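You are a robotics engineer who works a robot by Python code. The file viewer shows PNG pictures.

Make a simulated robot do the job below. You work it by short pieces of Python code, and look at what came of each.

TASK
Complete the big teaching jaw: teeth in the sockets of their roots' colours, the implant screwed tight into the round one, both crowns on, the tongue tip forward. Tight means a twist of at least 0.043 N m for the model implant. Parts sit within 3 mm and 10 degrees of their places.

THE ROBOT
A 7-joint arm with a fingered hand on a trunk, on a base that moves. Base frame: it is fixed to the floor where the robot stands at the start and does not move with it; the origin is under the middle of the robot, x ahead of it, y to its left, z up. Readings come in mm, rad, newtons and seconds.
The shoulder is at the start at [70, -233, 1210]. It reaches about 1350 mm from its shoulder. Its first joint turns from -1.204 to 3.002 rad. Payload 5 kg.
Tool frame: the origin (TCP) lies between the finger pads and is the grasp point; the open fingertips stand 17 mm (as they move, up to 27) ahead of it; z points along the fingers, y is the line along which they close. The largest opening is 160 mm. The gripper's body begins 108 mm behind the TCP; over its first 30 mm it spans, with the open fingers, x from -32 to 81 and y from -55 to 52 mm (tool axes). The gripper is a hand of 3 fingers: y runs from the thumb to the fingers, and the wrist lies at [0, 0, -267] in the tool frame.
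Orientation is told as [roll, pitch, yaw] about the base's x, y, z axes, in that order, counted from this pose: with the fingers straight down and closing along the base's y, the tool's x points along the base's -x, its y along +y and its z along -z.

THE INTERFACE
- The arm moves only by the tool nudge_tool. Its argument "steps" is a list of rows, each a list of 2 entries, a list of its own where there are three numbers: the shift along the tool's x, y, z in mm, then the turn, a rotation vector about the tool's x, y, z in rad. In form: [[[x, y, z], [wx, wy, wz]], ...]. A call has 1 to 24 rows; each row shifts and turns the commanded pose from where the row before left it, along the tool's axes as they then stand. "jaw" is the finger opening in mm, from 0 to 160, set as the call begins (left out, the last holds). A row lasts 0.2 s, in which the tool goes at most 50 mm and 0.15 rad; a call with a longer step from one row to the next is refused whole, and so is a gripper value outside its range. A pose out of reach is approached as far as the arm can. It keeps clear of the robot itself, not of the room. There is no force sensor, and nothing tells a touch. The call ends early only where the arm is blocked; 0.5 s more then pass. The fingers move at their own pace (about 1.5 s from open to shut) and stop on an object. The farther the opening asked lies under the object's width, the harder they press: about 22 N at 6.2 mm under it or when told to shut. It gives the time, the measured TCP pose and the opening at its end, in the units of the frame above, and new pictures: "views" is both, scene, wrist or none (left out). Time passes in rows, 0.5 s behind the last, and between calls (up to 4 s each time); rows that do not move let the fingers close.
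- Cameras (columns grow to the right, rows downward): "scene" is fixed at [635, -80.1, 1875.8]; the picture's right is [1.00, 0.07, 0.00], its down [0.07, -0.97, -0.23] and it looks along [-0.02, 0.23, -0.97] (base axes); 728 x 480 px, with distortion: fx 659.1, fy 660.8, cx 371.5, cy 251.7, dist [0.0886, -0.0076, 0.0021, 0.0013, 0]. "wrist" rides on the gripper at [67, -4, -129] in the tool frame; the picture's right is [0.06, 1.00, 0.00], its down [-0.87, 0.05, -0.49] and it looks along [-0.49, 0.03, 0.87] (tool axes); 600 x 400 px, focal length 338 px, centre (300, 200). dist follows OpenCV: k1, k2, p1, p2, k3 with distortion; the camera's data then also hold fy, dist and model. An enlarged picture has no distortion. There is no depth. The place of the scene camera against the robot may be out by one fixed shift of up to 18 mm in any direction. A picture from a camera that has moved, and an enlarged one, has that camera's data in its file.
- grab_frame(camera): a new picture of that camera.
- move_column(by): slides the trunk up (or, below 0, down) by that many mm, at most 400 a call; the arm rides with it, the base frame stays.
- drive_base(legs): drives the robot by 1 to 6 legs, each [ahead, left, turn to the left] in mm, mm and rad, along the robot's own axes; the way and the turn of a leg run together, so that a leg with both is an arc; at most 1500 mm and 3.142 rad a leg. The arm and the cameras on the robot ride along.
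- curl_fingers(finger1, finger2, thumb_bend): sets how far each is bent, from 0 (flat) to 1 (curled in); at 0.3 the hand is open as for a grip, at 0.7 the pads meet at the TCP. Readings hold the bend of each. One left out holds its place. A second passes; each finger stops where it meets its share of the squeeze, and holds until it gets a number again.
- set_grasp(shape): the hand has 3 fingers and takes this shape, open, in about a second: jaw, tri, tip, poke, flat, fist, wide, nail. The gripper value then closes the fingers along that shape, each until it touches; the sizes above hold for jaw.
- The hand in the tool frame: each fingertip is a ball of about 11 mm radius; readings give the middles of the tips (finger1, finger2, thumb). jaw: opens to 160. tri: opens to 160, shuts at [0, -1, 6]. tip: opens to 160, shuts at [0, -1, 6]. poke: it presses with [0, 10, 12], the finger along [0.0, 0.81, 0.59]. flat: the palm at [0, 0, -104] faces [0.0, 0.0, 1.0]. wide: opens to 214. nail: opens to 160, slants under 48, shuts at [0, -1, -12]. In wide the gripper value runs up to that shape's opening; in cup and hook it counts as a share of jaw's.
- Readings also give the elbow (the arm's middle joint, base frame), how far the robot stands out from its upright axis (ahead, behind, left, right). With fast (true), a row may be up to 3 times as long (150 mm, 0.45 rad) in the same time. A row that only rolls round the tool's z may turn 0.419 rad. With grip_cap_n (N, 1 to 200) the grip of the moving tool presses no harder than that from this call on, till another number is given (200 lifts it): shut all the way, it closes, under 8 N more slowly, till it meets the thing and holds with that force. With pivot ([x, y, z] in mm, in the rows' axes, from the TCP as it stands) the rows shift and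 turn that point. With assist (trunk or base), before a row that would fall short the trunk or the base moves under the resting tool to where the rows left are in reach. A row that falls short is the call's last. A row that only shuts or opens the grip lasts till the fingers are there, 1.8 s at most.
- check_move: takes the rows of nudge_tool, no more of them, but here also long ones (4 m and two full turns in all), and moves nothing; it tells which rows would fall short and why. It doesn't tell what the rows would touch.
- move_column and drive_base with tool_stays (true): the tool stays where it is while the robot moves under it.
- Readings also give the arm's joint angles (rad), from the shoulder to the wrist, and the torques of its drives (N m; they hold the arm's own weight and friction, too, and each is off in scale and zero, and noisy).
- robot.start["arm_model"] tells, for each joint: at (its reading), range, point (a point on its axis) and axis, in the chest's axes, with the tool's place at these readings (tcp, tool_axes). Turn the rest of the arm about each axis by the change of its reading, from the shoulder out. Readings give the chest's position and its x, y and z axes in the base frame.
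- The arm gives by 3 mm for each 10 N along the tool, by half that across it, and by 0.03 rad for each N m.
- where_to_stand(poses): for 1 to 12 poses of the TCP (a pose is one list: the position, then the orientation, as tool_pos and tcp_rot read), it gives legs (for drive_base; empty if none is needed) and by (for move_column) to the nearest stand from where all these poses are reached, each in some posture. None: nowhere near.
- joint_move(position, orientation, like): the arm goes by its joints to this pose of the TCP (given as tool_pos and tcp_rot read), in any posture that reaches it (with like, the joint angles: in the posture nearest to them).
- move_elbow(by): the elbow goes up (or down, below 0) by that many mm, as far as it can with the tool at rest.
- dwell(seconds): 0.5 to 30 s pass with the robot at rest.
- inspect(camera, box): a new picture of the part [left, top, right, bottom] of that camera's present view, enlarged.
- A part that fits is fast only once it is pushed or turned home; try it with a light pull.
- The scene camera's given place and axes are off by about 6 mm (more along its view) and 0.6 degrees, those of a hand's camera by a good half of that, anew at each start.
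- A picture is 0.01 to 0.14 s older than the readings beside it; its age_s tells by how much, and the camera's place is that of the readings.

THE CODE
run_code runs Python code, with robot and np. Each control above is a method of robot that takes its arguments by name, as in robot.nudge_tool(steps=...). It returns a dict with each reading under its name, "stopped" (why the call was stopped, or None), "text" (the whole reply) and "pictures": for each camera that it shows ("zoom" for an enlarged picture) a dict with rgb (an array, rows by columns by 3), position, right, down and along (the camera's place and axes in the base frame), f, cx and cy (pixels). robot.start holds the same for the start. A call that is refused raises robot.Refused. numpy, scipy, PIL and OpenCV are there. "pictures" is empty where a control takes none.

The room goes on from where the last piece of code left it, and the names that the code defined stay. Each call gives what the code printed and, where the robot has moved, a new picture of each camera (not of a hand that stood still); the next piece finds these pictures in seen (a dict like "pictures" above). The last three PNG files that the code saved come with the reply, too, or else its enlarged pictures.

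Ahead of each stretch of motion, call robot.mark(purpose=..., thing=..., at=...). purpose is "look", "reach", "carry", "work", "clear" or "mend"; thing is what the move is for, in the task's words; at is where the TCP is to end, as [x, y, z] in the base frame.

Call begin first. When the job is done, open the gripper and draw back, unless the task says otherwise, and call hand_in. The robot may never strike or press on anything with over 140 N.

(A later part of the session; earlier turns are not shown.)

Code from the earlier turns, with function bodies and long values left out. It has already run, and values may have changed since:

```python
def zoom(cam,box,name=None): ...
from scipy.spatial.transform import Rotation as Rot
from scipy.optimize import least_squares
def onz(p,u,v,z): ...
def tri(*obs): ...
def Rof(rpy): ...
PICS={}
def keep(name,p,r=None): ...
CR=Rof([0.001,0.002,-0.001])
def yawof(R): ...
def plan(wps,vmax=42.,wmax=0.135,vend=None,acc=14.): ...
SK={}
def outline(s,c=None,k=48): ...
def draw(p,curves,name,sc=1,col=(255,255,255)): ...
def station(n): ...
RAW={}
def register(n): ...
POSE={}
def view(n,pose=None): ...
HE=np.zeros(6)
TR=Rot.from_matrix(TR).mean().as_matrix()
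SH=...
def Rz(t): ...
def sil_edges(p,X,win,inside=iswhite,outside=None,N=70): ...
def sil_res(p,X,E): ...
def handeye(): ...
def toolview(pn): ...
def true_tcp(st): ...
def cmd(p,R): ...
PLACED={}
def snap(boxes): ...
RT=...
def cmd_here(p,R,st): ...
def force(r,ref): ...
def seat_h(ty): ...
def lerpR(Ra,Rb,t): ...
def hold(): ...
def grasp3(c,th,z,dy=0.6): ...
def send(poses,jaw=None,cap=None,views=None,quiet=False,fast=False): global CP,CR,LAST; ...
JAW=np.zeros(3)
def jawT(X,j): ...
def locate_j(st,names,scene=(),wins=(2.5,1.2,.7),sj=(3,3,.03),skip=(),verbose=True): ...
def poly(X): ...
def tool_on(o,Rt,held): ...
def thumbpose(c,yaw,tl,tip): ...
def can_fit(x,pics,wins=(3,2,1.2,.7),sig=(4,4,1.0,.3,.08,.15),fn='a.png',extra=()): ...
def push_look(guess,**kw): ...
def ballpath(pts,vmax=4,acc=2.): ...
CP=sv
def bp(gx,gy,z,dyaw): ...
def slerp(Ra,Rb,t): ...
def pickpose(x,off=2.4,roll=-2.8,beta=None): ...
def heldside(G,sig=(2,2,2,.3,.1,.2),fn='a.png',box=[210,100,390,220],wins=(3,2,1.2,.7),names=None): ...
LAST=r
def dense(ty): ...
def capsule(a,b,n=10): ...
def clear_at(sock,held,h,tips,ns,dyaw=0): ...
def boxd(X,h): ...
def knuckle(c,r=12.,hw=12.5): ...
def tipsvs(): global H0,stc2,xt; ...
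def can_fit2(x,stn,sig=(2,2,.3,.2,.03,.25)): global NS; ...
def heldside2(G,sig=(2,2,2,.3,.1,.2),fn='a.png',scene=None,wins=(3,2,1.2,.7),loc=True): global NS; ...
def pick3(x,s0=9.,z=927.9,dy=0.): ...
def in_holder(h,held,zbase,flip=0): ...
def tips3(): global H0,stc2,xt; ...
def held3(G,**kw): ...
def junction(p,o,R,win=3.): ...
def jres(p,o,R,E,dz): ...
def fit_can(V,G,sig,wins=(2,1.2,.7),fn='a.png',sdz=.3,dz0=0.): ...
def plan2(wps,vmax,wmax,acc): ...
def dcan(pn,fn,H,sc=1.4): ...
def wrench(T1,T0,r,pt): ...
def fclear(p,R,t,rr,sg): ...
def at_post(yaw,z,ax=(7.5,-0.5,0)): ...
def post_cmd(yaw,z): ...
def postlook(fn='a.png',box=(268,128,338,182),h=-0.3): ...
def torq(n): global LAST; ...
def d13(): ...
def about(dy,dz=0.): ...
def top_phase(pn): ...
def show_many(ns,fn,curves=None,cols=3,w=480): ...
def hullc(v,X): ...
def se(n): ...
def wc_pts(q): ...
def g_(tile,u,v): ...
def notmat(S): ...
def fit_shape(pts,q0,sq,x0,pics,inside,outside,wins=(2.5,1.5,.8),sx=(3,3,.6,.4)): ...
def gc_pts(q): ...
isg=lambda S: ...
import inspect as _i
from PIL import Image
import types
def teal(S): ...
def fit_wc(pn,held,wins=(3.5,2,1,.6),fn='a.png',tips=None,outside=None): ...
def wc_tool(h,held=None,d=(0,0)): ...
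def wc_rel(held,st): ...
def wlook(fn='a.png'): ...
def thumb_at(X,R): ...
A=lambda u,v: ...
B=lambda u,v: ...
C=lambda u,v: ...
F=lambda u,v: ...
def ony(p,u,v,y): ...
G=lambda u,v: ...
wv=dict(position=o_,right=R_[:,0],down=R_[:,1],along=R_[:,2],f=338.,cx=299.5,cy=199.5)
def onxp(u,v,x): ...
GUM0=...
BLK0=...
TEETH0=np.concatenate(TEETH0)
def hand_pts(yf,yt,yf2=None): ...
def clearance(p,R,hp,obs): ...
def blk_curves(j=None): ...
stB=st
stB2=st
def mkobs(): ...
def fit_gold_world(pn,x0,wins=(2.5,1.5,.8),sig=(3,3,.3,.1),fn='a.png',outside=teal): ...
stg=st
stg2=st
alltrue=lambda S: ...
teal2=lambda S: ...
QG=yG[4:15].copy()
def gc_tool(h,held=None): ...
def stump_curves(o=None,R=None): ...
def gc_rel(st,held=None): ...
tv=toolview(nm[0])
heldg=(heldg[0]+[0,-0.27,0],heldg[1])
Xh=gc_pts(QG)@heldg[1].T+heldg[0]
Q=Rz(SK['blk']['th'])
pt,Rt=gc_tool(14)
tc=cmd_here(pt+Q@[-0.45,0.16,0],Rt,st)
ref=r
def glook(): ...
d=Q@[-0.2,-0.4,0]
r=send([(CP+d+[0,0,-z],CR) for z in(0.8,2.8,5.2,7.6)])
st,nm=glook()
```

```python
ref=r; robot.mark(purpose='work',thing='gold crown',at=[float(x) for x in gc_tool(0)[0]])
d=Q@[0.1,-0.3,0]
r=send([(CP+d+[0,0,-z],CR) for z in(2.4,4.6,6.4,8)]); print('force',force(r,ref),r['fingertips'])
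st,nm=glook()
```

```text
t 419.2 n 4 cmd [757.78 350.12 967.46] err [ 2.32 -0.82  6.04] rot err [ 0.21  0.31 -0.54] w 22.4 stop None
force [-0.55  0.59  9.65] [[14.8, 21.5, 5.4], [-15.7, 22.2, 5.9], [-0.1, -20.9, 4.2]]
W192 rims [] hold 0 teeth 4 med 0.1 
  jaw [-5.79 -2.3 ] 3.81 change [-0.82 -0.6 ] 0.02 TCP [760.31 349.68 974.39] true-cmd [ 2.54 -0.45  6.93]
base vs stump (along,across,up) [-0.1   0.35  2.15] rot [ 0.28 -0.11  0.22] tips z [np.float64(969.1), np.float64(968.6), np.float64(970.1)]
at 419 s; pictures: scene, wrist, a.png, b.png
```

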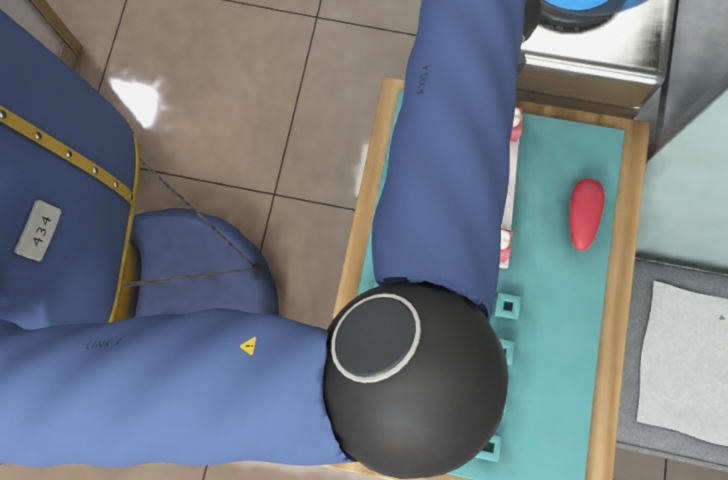

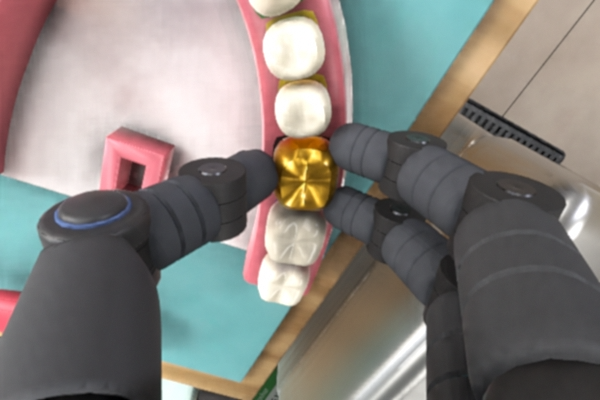

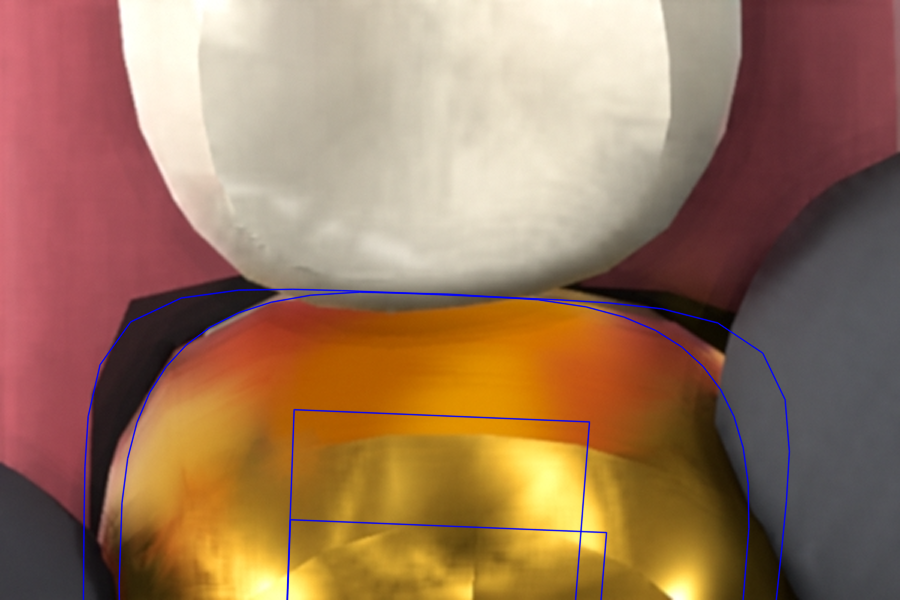

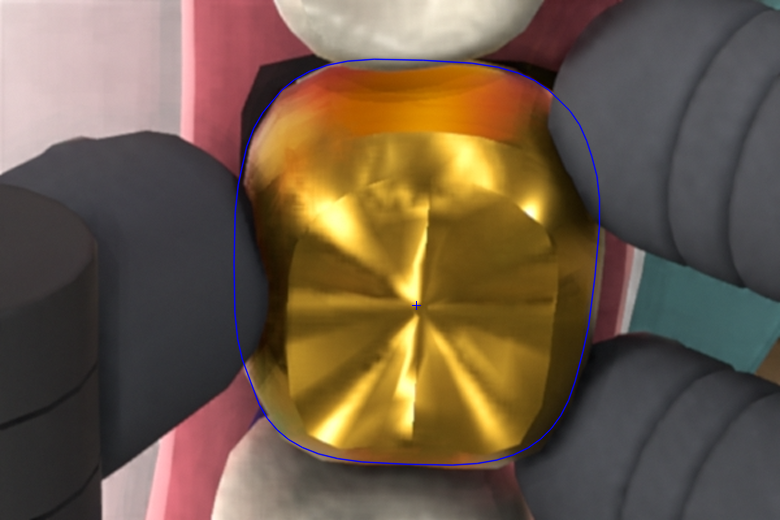

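```python
stq=st
r=send([(CP+[0,0,-z],CR) for z in(1.5,3,4.5)]); print('force',force(r,ref),r['fingertips'])
st,nm=glook()
```

```text
t 420.1 n 3 cmd [757.78 350.12 962.96] err [ 2.42 -1.22  9.24] rot err [ 0.1   0.05 -0.42] w 23.5 stop None
force [-2.4   0.77 17.94] [[14.9, 22.0, 5.2], [-15.7, 22.2, 5.9], [-0.1, -20.9, 4.2]]
W193 rims [] hold 0 teeth 4 med 0.12 
  jaw [-6.37 -2.01] 3.88 change [-0.59  0.29] 0.07 TCP [759.7  350.   973.59] true-cmd [ 1.93 -0.12 10.63]
base vs stump (along,across,up) [-0.01  0.32  1.34] rot [ 0.15 -0.16  0.28] tips z [np.float64(968.4), np.float64(967.8), np.float64(969.3)]
at 420 s; pictures: scene, wrist, a.png, b.png
```

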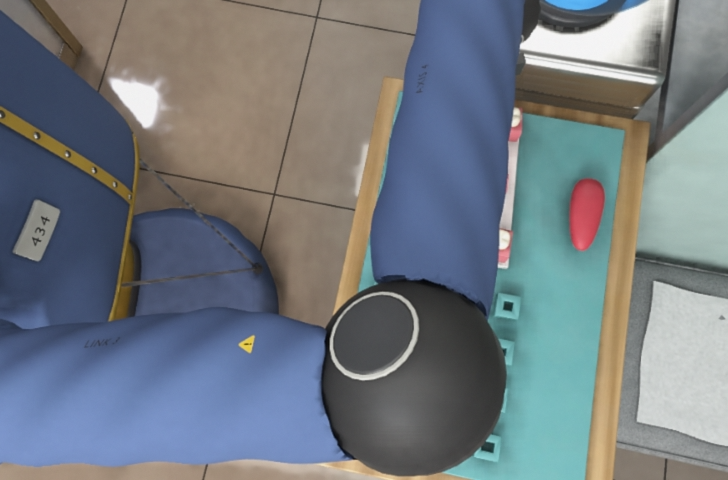

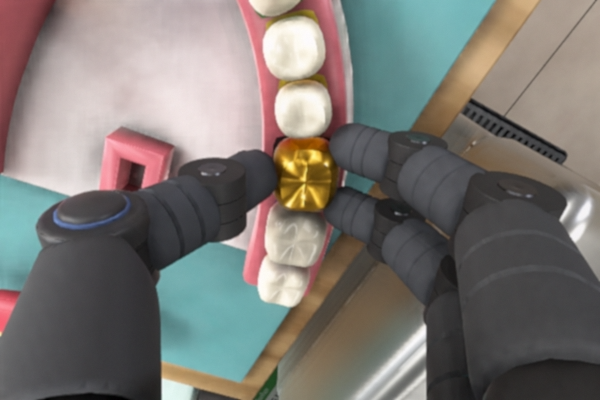

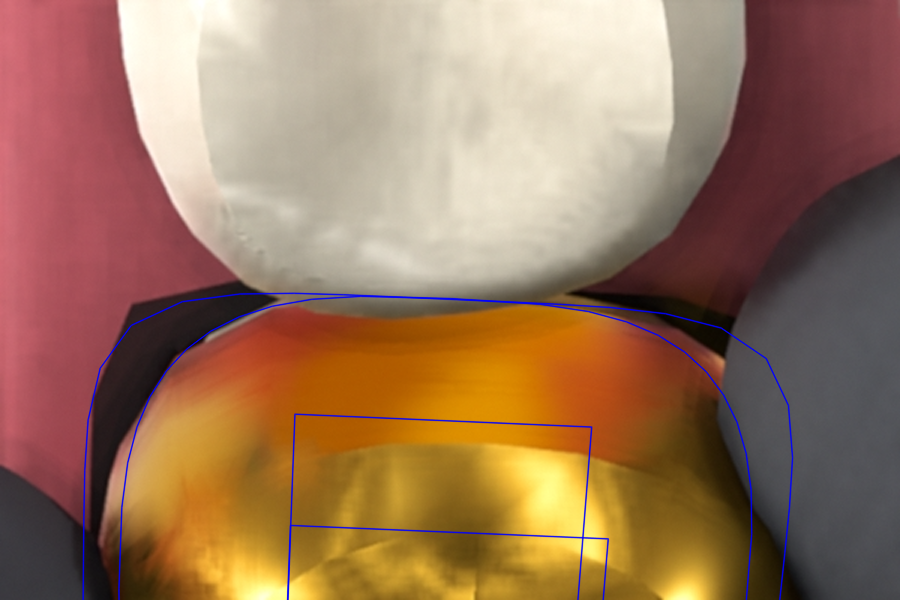

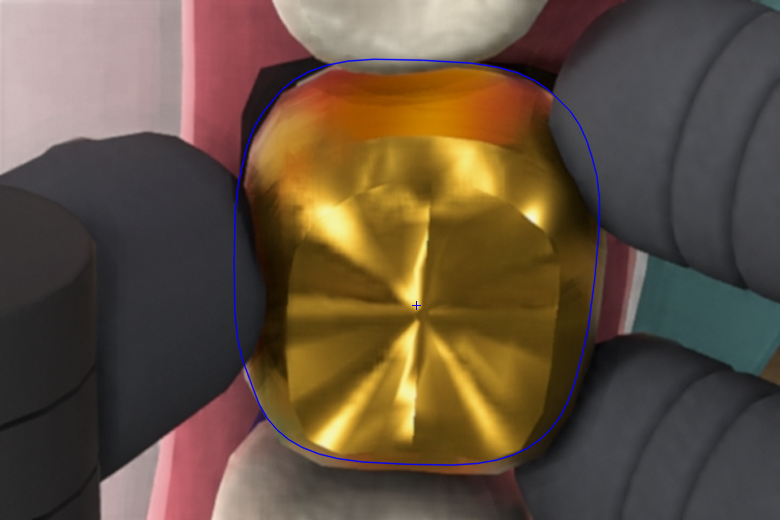

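```python
stq2=st
r=send([(CP+[0,0,z],CR) for z in(3.5,7,9.8,11.5)]); print('force',force(r,ref),r['fingertips'])
st,nm=glook()
```

```text
t 421.3 n 4 cmd [757.78 350.12 974.46] err [ 3.52 -1.92  1.24] rot err [-0.01  0.25 -0.48] w 21.8 stop None
force [-0.45  0.3   0.86] [[14.7, 22.4, 6.2], [-15.7, 22.2, 5.9], [0.2, -20.9, 4.3]]
W194 rims [] hold 0 teeth 4 med 0.11 
  jaw [-6.48 -1.68] 3.83 change [-0.11  0.33] -0.05 TCP [760.14 349.74 977.17] true-cmd [ 2.37 -0.38  2.71]
base vs stump (along,across,up) [ 0.22 -0.43  4.92] rot [-0.04  0.07  0.25] tips z [np.float64(971.0), np.float64(971.2), np.float64(972.9)]
at 421 s; pictures: scene, wrist, a.png, b.png
```

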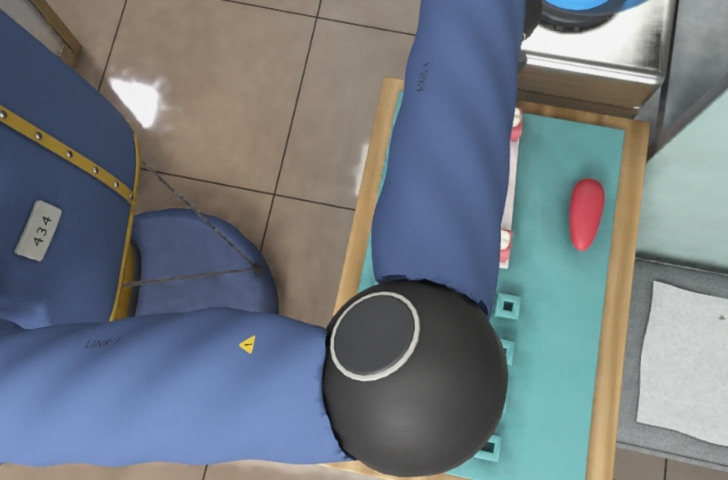

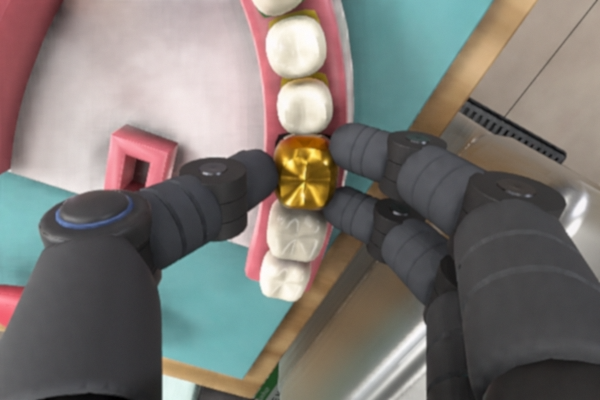

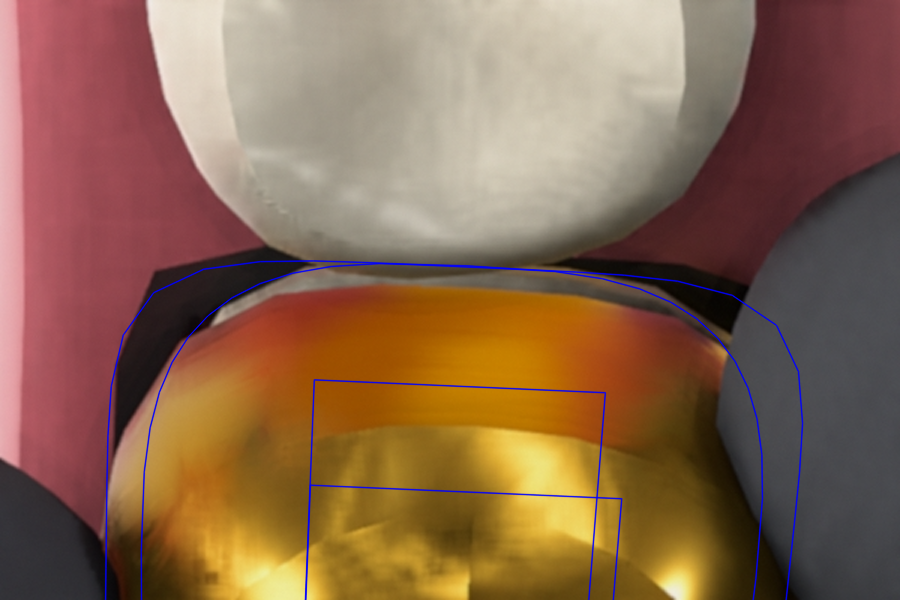

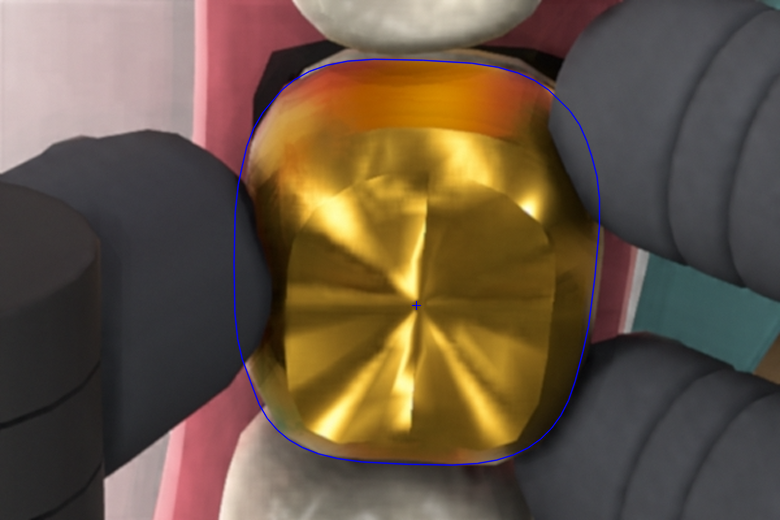

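```python
r=send([(CP+[-0.3,0.3,-z],CR) for z in(2.5,6,9.5,13,16)]); print('force',force(r,ref),r['fingertips'])
st,nm=glook()
```

```text
t 422.7 n 5 cmd [757.48 350.42 958.46] err [ 1.72 -0.82 13.54] rot err [ 0.08 -0.08 -0.48] w 22.7 stop None
force [-0.3  -1.76 25.44] [[14.7, 22.4, 6.2], [-15.7, 22.2, 5.9], [0.1, -21.2, 4.2]]
W195 rims [] hold 0 teeth 4 med 0.09 
  jaw [-6.31 -2.08] 3.78 change [ 0.17 -0.4 ] -0.05 TCP [760.   349.49 972.74] true-cmd [ 2.53 -0.94 14.28]
base vs stump (along,across,up) [ 0.04 -0.17  0.49] rot [ 0.03 -0.4   0.16] tips z [np.float64(966.5), np.float64(967.0), np.float64(968.5)]
at 423 s; pictures: scene, wrist, a.png, b.png
```

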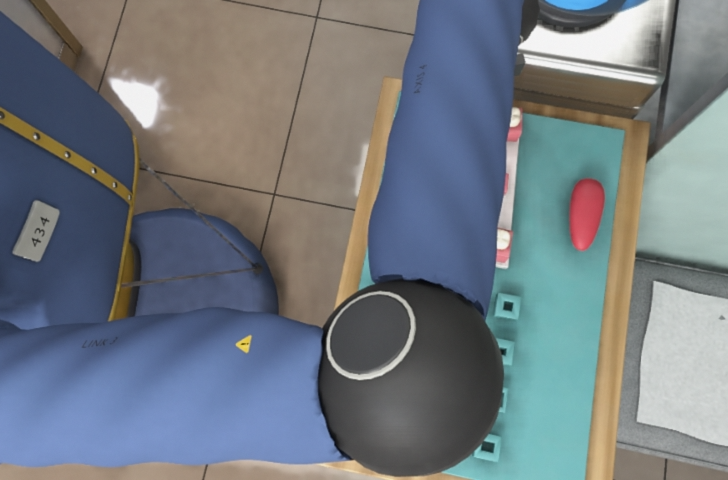

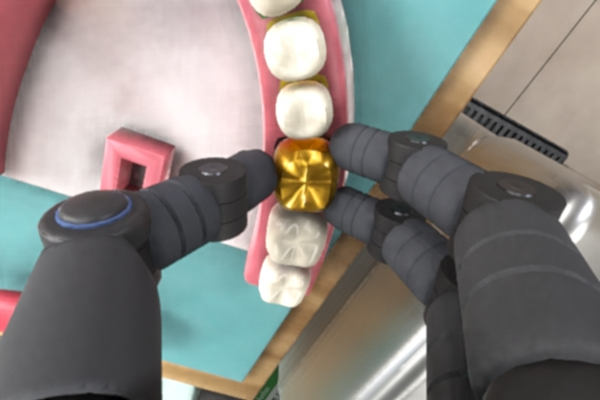

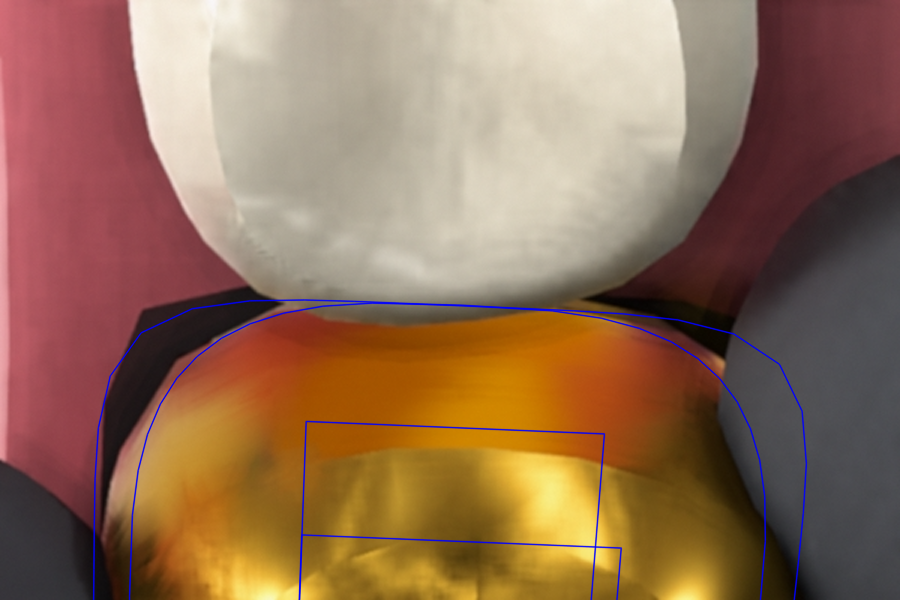

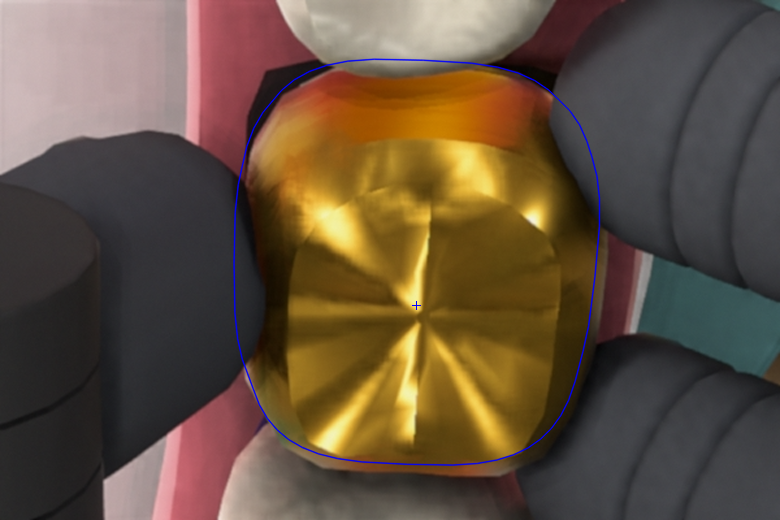

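```python
r=send([(CP+[0,0,z],CR) for z in(5,10,13.6)]); print('force',force(r,ref))
robot.mark(purpose='clear',thing='gold crown',at=[float(x) for x in CP+[0,0,36]])
r=send(hold()*2+plan([(CP+[0,0,32],CR)],vmax=16,acc=8),jaw=40); print(r['fingertips'])
st,nm=snap([[240,85,370,190],[170,0,430,150],[150,200,450,400],[0,0,250,170],[380,0,600,170],[0,0,600,400]])
p,R=locate_j(st,nm[1:5],sj=(1,1,.005),skip=['rnd']); v=view(nm[0]); s=SK['blk']
xg3=fit_gold_world(nm[0],np.r_[s['c'][:2],955.5,s['th']],sig=(1,1,2,.05),outside=alltrue,wins=(1.5,1,.6)); print(Rz(s['th']).T@(xg3[:3]-s['c']),np.degrees(s['th']))
```

```text
t 423.8 n 3 cmd [757.48 350.42 972.06] err [ 2.22 -2.12  1.74] rot err [-0.03  0.31 -0.42] w 22.1 stop None
force [-0.85 -0.26  2.31]
t 426.2 n 6 cmd [ 757.48  350.42 1004.06] err [ 2.12 -1.52  1.74] rot err [ 0.06  0.21 -0.42] w 39.3 stop None
[[14.9, 30.6, 6.0], [-15.6, 31.7, 7.3], [-0.3, -32.9, 4.6]]
W196 rims [] hold 0 teeth 3 med 0.11 
  jaw [-6.31 -1.54] 3.85 change [-0.    0.54] 0.07 TCP [ 759.78  349.89 1007.85] true-cmd [ 2.3  -0.54  3.79]
at [758.71 352.23 957.35] yaw 16.5 97 30.9
[-0.38  0.62  4.5 ] 15.830570315971451
at 426 s; pictures: scene, wrist, a.png
```

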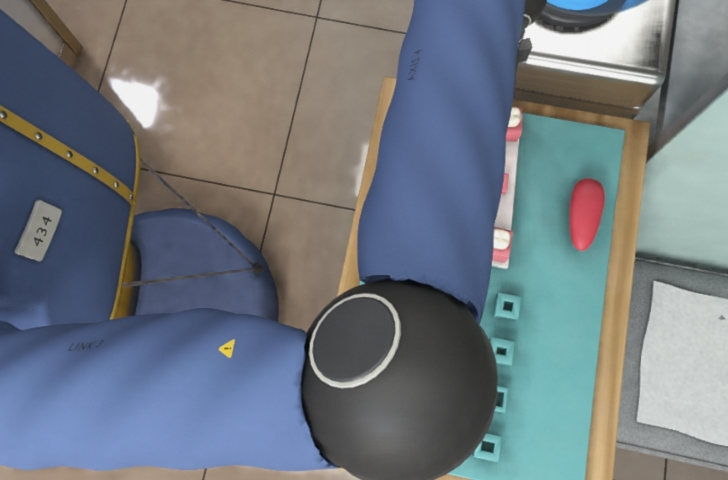

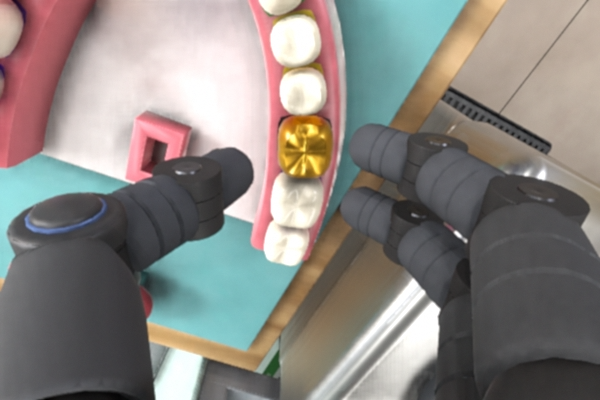

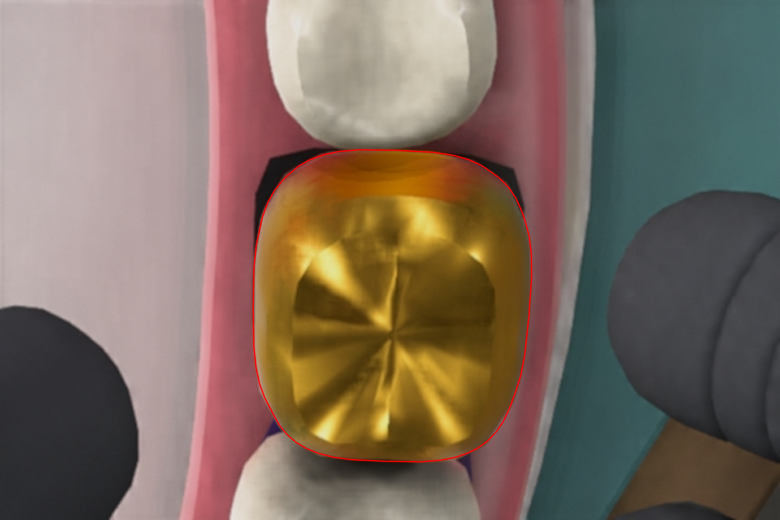

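```python
stG=st
keep('Sw',zoom('scene',[520,160,660,262])); register('Sw')
show_many([stB+'x',stB2+'c',stg+'d','W2c'],'a.png',cols=2,w=720)
Image.fromarray(view('Sw')['rgb']).save('b.png')
print(view(stB+'x')['rgb'].shape,view(stB2+'c')['rgb'].shape,view(stg+'d')['rgb'].shape)
```

```text
(400, 600, 3) (400, 600, 3) (400, 600, 3)
at 426 s; pictures: a.png, b.png
```

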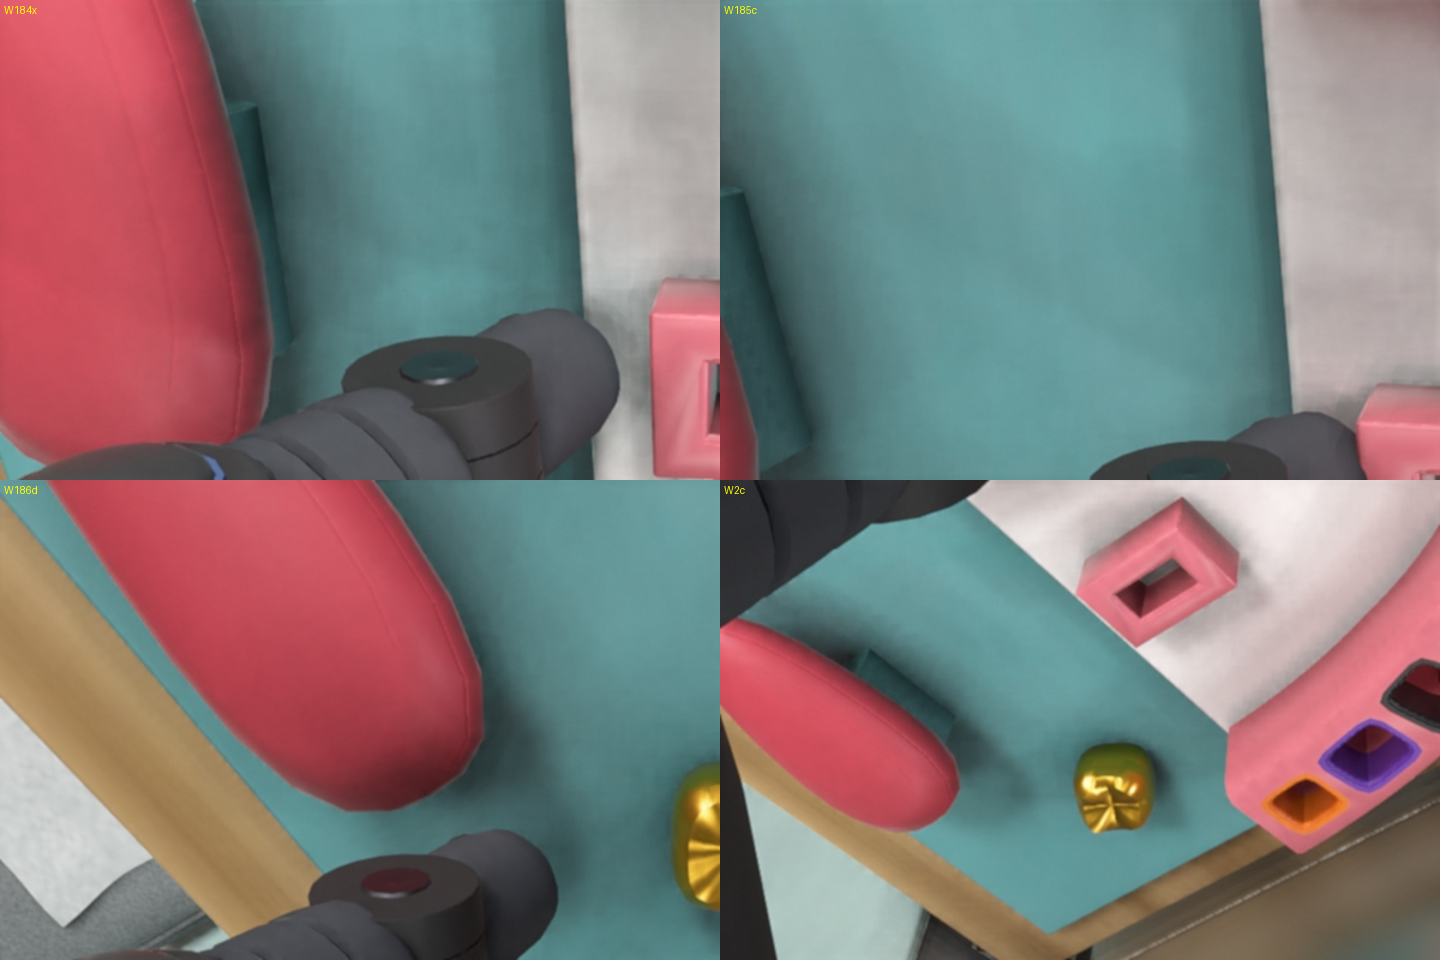

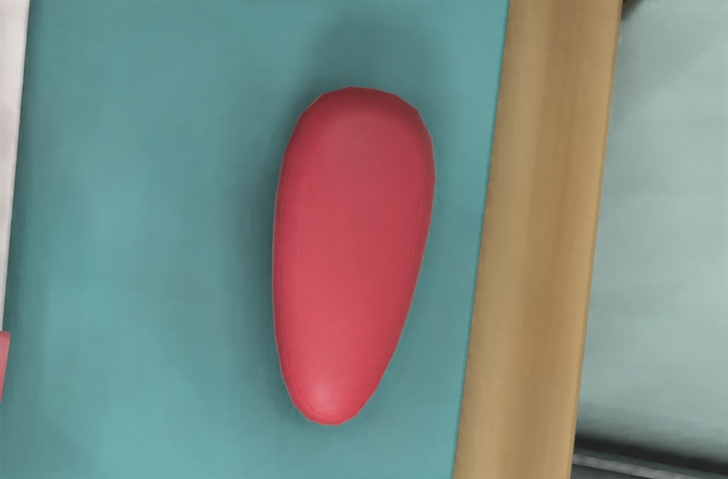

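```python
pn=lambda n,u,v,ox=0,oy=0:(view(n),(u-ox+.5)/1.2-.5,(v-oy+.5)/1.2-.5)
h1=tri(pn(stB+'x',256,102),pn(stB2+'c',741,187,720),pn('W2c',868,650,720,480)); h2=tri(pn(stB+'x',291,348),pn(stB2+'c',812,445,720),pn('W2c',954,717,720,480)); print(h1,h2)
for a_,b_ in[((stB+'x',256,102),(stB+'x',291,348)),((stB2+'c',741,187,720),(stB2+'c',812,445,720)),(('W2c',868,650,720,480),('W2c',954,717,720,480))]:
    X1=onz(*pn(*a_),909.3); X2=onz(*pn(*b_),909.3); print(X1,X2,np.linalg.norm(X1-X2).round(1),np.degrees(np.arctan2(*(X1-X2)[1::-1])).round(1))
TS=np.array([-1,-.93,-.8,-.55,-.2,.2,.55,.8,.93,1.])
def tg_pts(q):
    L,n=q[0],q[1]; w,t,zc=q[2:12],q[12:22],q[22:25]; cs,sn=se(n)
    return np.concatenate([np.c_[np.full(48,s*L),wi*cs,np.polyval(zc,s)+ti*sn] for s,wi,ti in zip(TS,w,t)])
isred=lambda S:S[...,1]>25
q0=np.r_[56,2.2,[8,15,20.5,24.5,25,23,19,14.5,10,4],[4,8,10.5,12,12,11.5,10,8,6,2.5],[0,0,0]]
sq=np.r_[2,.3,np.full(10,2.),np.full(10,1.5),[2,2,.1]]
pics=[stB+'x',stB+'f',stg+'d',stg+'e',stg2+'b','W2c','Sw','W156f']
yT,XT=fit_shape(tg_pts,q0,sq,np.r_[941.5,226,936,np.radians(-95.7)],pics,isred,lambda S:(S[...,1]<-5)|((np.abs(S[...,1])<12)&(S[...,0]>45)),wins=(4,2.5,1.5,.8),sx=(3,3,2,.05))
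show_many(pics,'a.png',curves=lambda v:[hullc(v,tg_pts(yT[4:29])@Rz(yT[3]).T+yT[:3])],cols=3); print(yT[29:].round(2))
```

```text
(array([925.9 , 223.68, 911.42]), [0.4, 0.8, 0.4]) (array([933.24, 267.48, 909.45]), [0.7, 0.8, 0.7])
[927.49 223.91 909.3 ] [933.8  268.24 909.3 ] 44.8 -98.1
[926.59 223.87 909.3 ] [932.35 267.35 909.3 ] 43.9 -97.5
[928.64 224.57 909.3 ] [933.88 267.05 909.3 ] 42.8 -97.0
at [942.26 225.53 935.39] yaw -97.9 shape [54.53  2.34  9.91 15.89 20.82 23.99 24.   21.8  18.16 13.6   9.63  4.54  6.1   8.97 10.67 12.15 12.41 11.24  9.71  8.31  4.34  2.66 -0.   -0.77 -0.  ] [5, 18, 30, 32, 20, 67, 90, 40] cost 169.0
[-0.16 -0.61 -0.09 -0.3   0.65  0.56  0.36 -0.06  0.51 -0.65 -0.27 -0.16  0.8   0.03  0.23  0.37]
at 426 s; pictures: a.png
```

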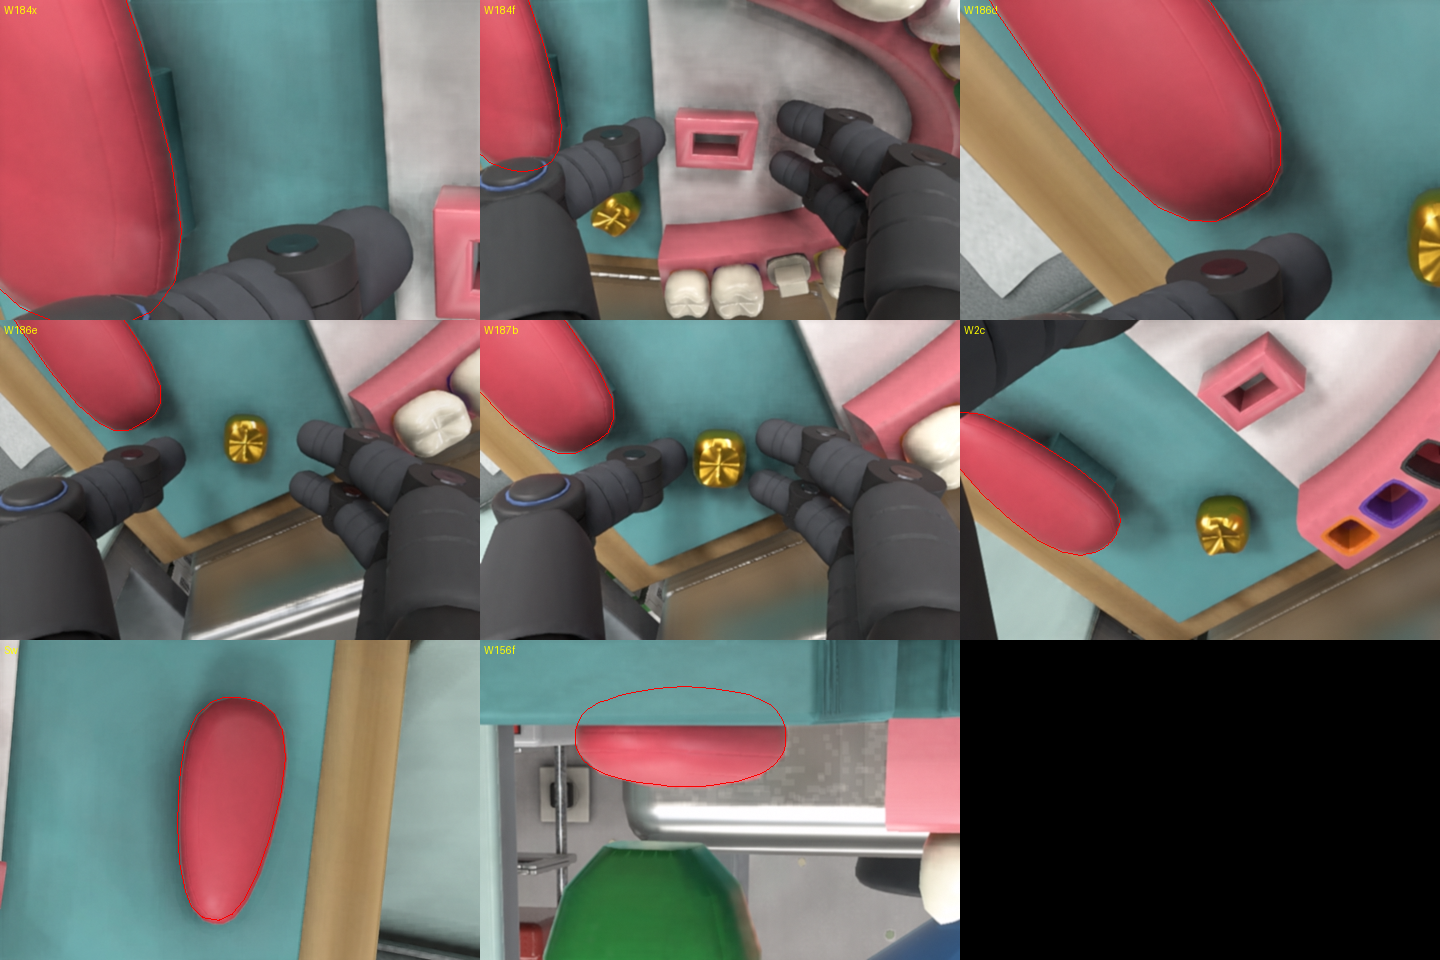

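```python
QT=yT[4:29].copy(); TC=yT[:3].copy(); TTH=yT[3]; TONG=tg_pts(QT)@Rz(TTH).T+TC
def tg_grasp(c,th,dz=0,s=-19.5): return grasp3(c+Rz(th)@[s,0,0],np.degrees(th)+180,c[2]+5.3+dz,dy=0.4)
pt,Rt=tg_grasp(TC,TTH); print(pt,yawof(Rt))
robot.mark(purpose='reach',thing='tongue',at=[float(x) for x in pt])
tc=cmd(pt+[0,0,36],Rt); A_=CP.copy()
w=[(np.r_[A_[:2]*.75+tc[0][:2]*.25,1012],lerpR(CR,tc[1],.27)),(np.r_[A_[:2]*.15+tc[0][:2]*.85,1002],lerpR(CR,tc[1],.88)),tc]
P=plan(w,vmax=44,acc=13,wmax=0.146); print(len(P))
obs=dict(gum=jawT(GUM0,JAW),teeth=jawT(TEETH0,JAW),tongue=TONG,gold=gc_pts(QG)@Rz(xg3[3]).T+xg3[:3],block=jawT(BLK0,JAW))
print([min(v[0] for v in clearance(q[0]+[0,0,1.5],q[1],hand_pts(41,-42),obs).values()) for q in P],clearance(pt,Rt,hand_pts(41,-42),obs))
r=send(P,jaw=60); print(r['fingertips'])
st,nm=snap([[190,20,420,260],[380,0,600,170],[0,0,600,400]]); stT=st
keep('Sx',zoom('scene',[425,95,515,155])); register('Sx'); keep('Sy',zoom('scene',[375,95,535,270])); register('Sy')
Image.fromarray(view('Sx')['rgb']).save('b.png'); Image.fromarray(view('Sy')['rgb']).save('c.png')
v=view(nm[0]); draw(v,[hullc(v,TONG)],'a.png',1.3,col=(0,0,255))
```

```text
[945.34 244.79 940.69] 82.07984176034688
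12
[24.5, 20.2, 18.8, 19.6, 25.0, 26.1, 33.9, 44.4, 39.5, 32.8, 25.7, 23.1] {'gum': (58.2, 'f1'), 'teeth': (63.8, 'f1'), 'tongue': (6.0, 'f2'), 'gold': (114.6, 'f2'), 'block': (53.4, 'f1')}
t 429.1 n 12 cmd [944.86 243.84 974.7 ] err [-0.36 -3.14  1.4 ] rot err [ 0.14  0.12 -0.49] w 59.4 stop None
[[15.1, 40.1, 6.4], [-14.8, 39.5, 7.4], [-0.1, -42.2, 5.3]]
at 429 s; pictures: scene, wrist, b.png, c.png, a.png
```

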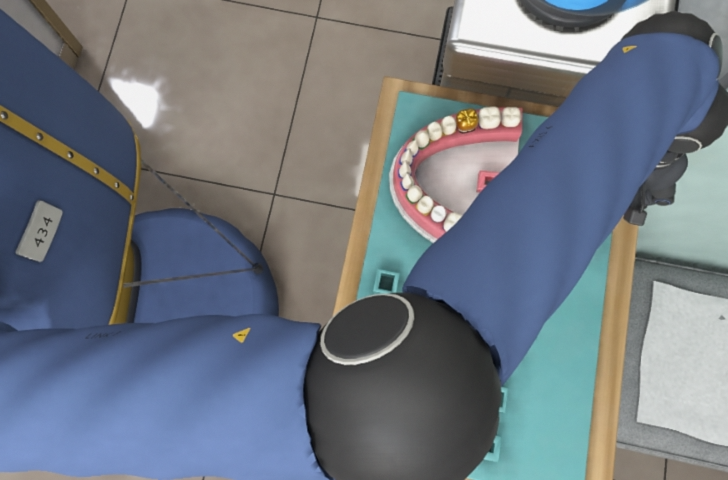

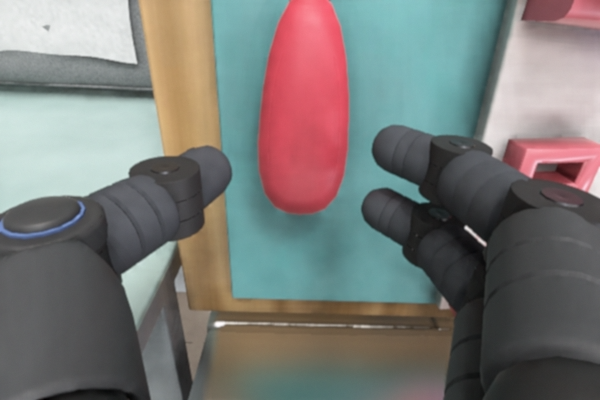

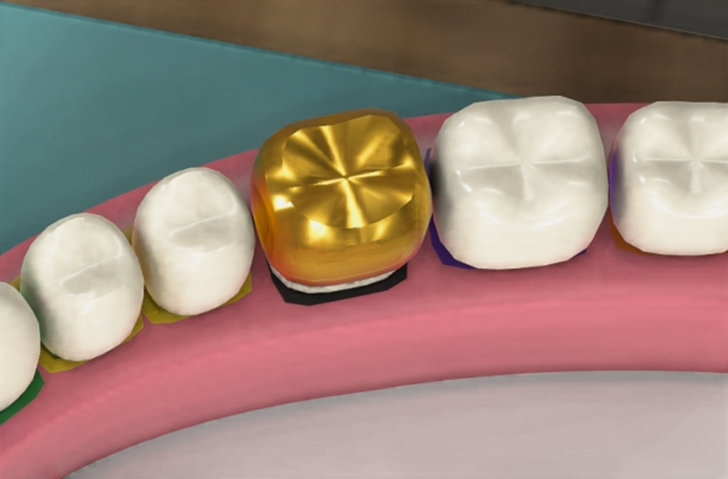

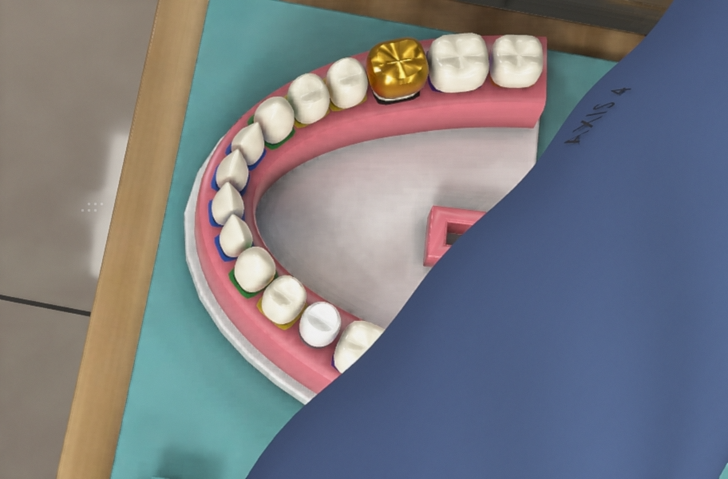

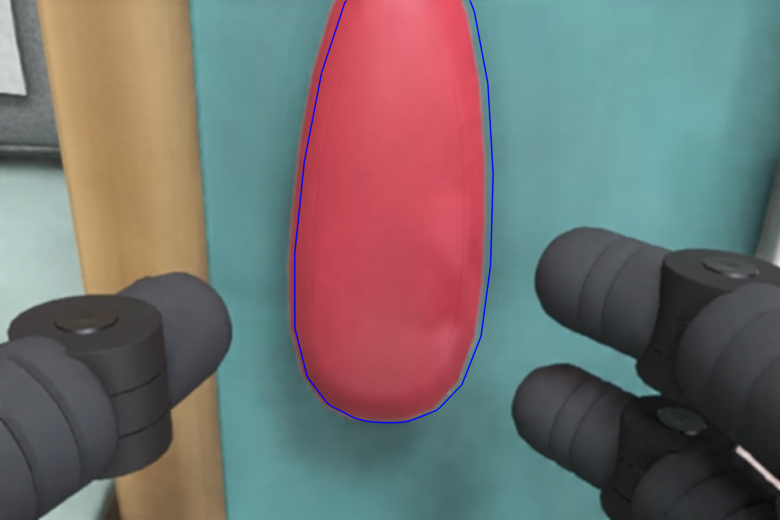

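```python
keep(stT+'z',zoom('wrist',[140,0,470,220])); register(stT+'z')
pics=[stB+'x',stB+'f',stg+'d',stg2+'b','W2c','Sw','W156f',stT+'z']
yT,XT=fit_shape(tg_pts,QT,sq*0.6,np.r_[TC,TTH],pics,isred,lambda S:(S[...,1]<-5)|((np.abs(S[...,1])<12)&(S[...,0]>45)),wins=(3,1.5,.8),sx=(3,3,1,.05)); print(yT[29:].round(2))
QT=yT[4:29].copy(); v=view(stT+'z'); TCh=yT[:3]+yT[-2]*v['right']+yT[-1]*v['down']; TTH=yT[3]
draw(v,[hullc(v,XT[-1])],'a.png',1.3,col=(0,0,255)); print(TCh,true_tcp(stT)[0]-CP)
keep('Sz',zoom('scene',[447,105,489,140])); register('Sz'); keep('Sza',zoom('scene',[418,197,460,232])); register('Sza')
show_many(['Sz','Sza'],'b.png',cols=2,w=720)
```

```text
at [942.55 225.22 935.53] yaw -97.6 shape [54.28  2.5  10.46 15.95 20.9  23.96 23.83 21.69 18.18 13.76  9.76  4.79  6.27  8.9  10.16 11.43 11.97 10.59  9.31  7.31  4.01  2.95 -0.17 -1.13 -0.  ] [4, 18, 30, 20, 67, 90, 42, 82] cost 223.5
[ 0.07 -0.56  0.16 -0.56  0.91  0.28  0.85 -0.69  0.1  -0.29  0.47 -0.25  0.41  0.59 -1.38 -0.27]
[943.9  224.87 935.38] [ 360.61  826.5  1068.87]
at 429 s; pictures: a.png, b.png
```

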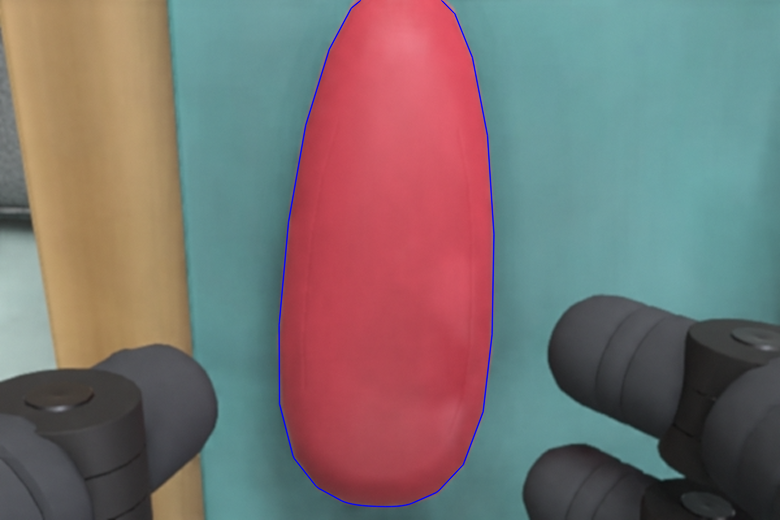

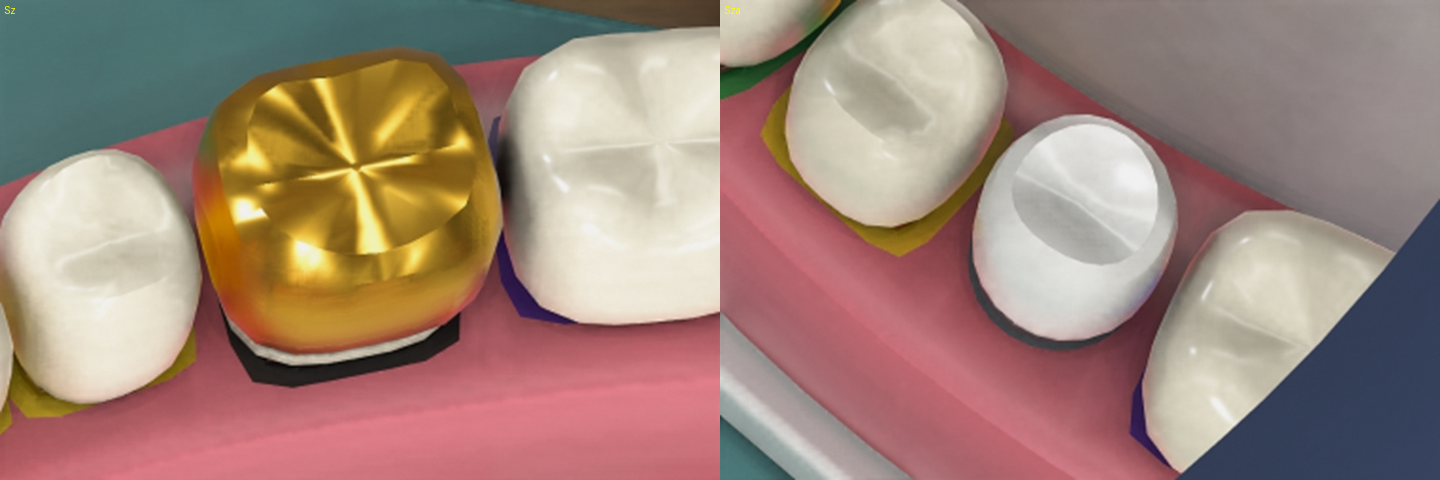

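```python
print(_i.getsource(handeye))
mine={'TC','TS','TO','TTH','QT','QG','GC','GTH','GOLD','TONG','A','B','C','F','G','Q','P','a','b','f','g','m','c','d','w','v','s','p','R','L_','cn','sq','q0','pics','obs','pn','h1','h2','X1','X2','Xh','Xw','XT','XG','ax','bc','wv','teal','d','ref','mid','tc','pt','Rt','Rp','Rb','Rg'}
import dis
for n,fn in list(globals().items()):
    if isinstance(fn,types.FunctionType) and fn.__globals__ is globals():
        def gl(co):
            s={i.argval for i in dis.get_instructions(co) if i.opname=='LOAD_GLOBAL'}
            for k in co.co_consts:
                if isinstance(k,types.CodeType): s|=gl(k)
            return s
        u=gl(fn.__code__)&mine
        if u: print(n,u)
print(HE)
```

```text
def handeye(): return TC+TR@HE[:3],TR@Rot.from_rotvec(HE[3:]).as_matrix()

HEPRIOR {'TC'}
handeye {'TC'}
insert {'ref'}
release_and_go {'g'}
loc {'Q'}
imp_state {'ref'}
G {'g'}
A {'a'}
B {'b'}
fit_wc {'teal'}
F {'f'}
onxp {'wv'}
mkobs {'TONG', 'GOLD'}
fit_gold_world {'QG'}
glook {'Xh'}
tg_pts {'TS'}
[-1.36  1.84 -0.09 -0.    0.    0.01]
at 429 s; pictures: none, as the robot has not moved
```

```python
TC=wv['position']-TR@HE[:3]; print(TC,true_tcp(stT)[0]-CP)
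assert np.linalg.norm(true_tcp(stT)[0]-CP)<5
pt,Rt=tg_grasp(TCh,TTH,dz=-0.3); tc=cmd_here(pt,Rt,stT); print(pt,tc[0]-CP)
r=send(plan([(np.r_[tc[0][:2],CP[2]-12],tc[1]),tc],vmax=14,acc=6)); ref=r
st,nm=snap([[110,0,500,260],[380,0,600,170]]); stT2=st
def fit_tg(v,o,R,free,wins=(2.5,1.2,.7),fn='a.png',outside=None):
    X0=tg_pts(QT); x=np.zeros(6); sg=np.array(free,float)
    pose=lambda x:(o+R@x[:3],R@Rot.from_rotvec(x[3:]).as_matrix())
    for win in wins:
        o1,R1=pose(x); E,mp=sil_edges(v,X0@R1.T+o1,win,inside=isred,outside=outside or (lambda S:(S[...,1]<-5)|((np.abs(S[...,1])<14)&(S[...,0]>52))),N=140)
        def res(x):
            o1,R1=pose(x); r=sil_res(v,X0@R1.T+o1,E)*mp/.2; return np.r_[np.sign(r)*np.sqrt(2*np.log1p(r*r)),x/sg]
        s=least_squares(res,x,x_scale=sg); x=s.x
    o1,R1=pose(x); print('change',x[:3],np.degrees(x[3:]),len(E),round(s.cost,1)); draw(v,[hullc(v,X0@R1.T+o1)],fn,1.3,col=(0,0,255)); return o1,R1
oT,RT=fit_tg(view(nm[0]),TCh,Rz(TTH),[2,2,.7,.005,.005,.02])
p,R=true_tcp(st); print('in hand',R.T@(oT-p),'tips in tongue',[(RT.T@(p+R@np.array(t)-oT)).round(1) for t in LAST['fingertips']])
```

```text
[  66.8   -3.9 -129.1] [ 2.66 -3.23  3.21]
Traceback (most recent call last):
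  File "code260", line 2, in <module>
    assert np.linalg.norm(true_tcp(stT)[0]-CP)<5
           ^^^^^^^^^^^^^^^^^^^^^^^^^^^^^^^^^^^^^
AssertionError
at 429 s; pictures: none, as the robot has not moved
```

```python
print([(n,np.round(PICS[n]['position'],1)) for n in PICS if station(n)==stT],RAW[stT][0],POSE[stT][0])
g_=robot.grab_frame(camera='wrist'); print(g_['pictures']['wrist']['position'],{k:g_[k] for k in g_ if k in('tool_pos','tcp_rot','t')},LAST['tool_pos'],CP)
print(np.array(LAST['tool_pos'])+Rof(LAST['tcp_rot'])@TC)
```

```text
[('W197a', array([ 942.4,  173.5, 1106.8])), ('W197b', array([ 942.4,  173.5, 1106.8])), ('W197c', array([ 942.4,  173.5, 1106.8])), ('W197z', array([ 942.4,  173.5, 1106.8]))] [ 942.4  173.5 1106.8] [ 943.89  174.94 1107.78]
[ 942.4  173.5 1106.8] {} [944.5, 240.7, 976.1] [944.86 243.84 974.7 ]
[ 939.07  173.73 1105.06]
at 429 s; pictures: none, as the robot has not moved
```

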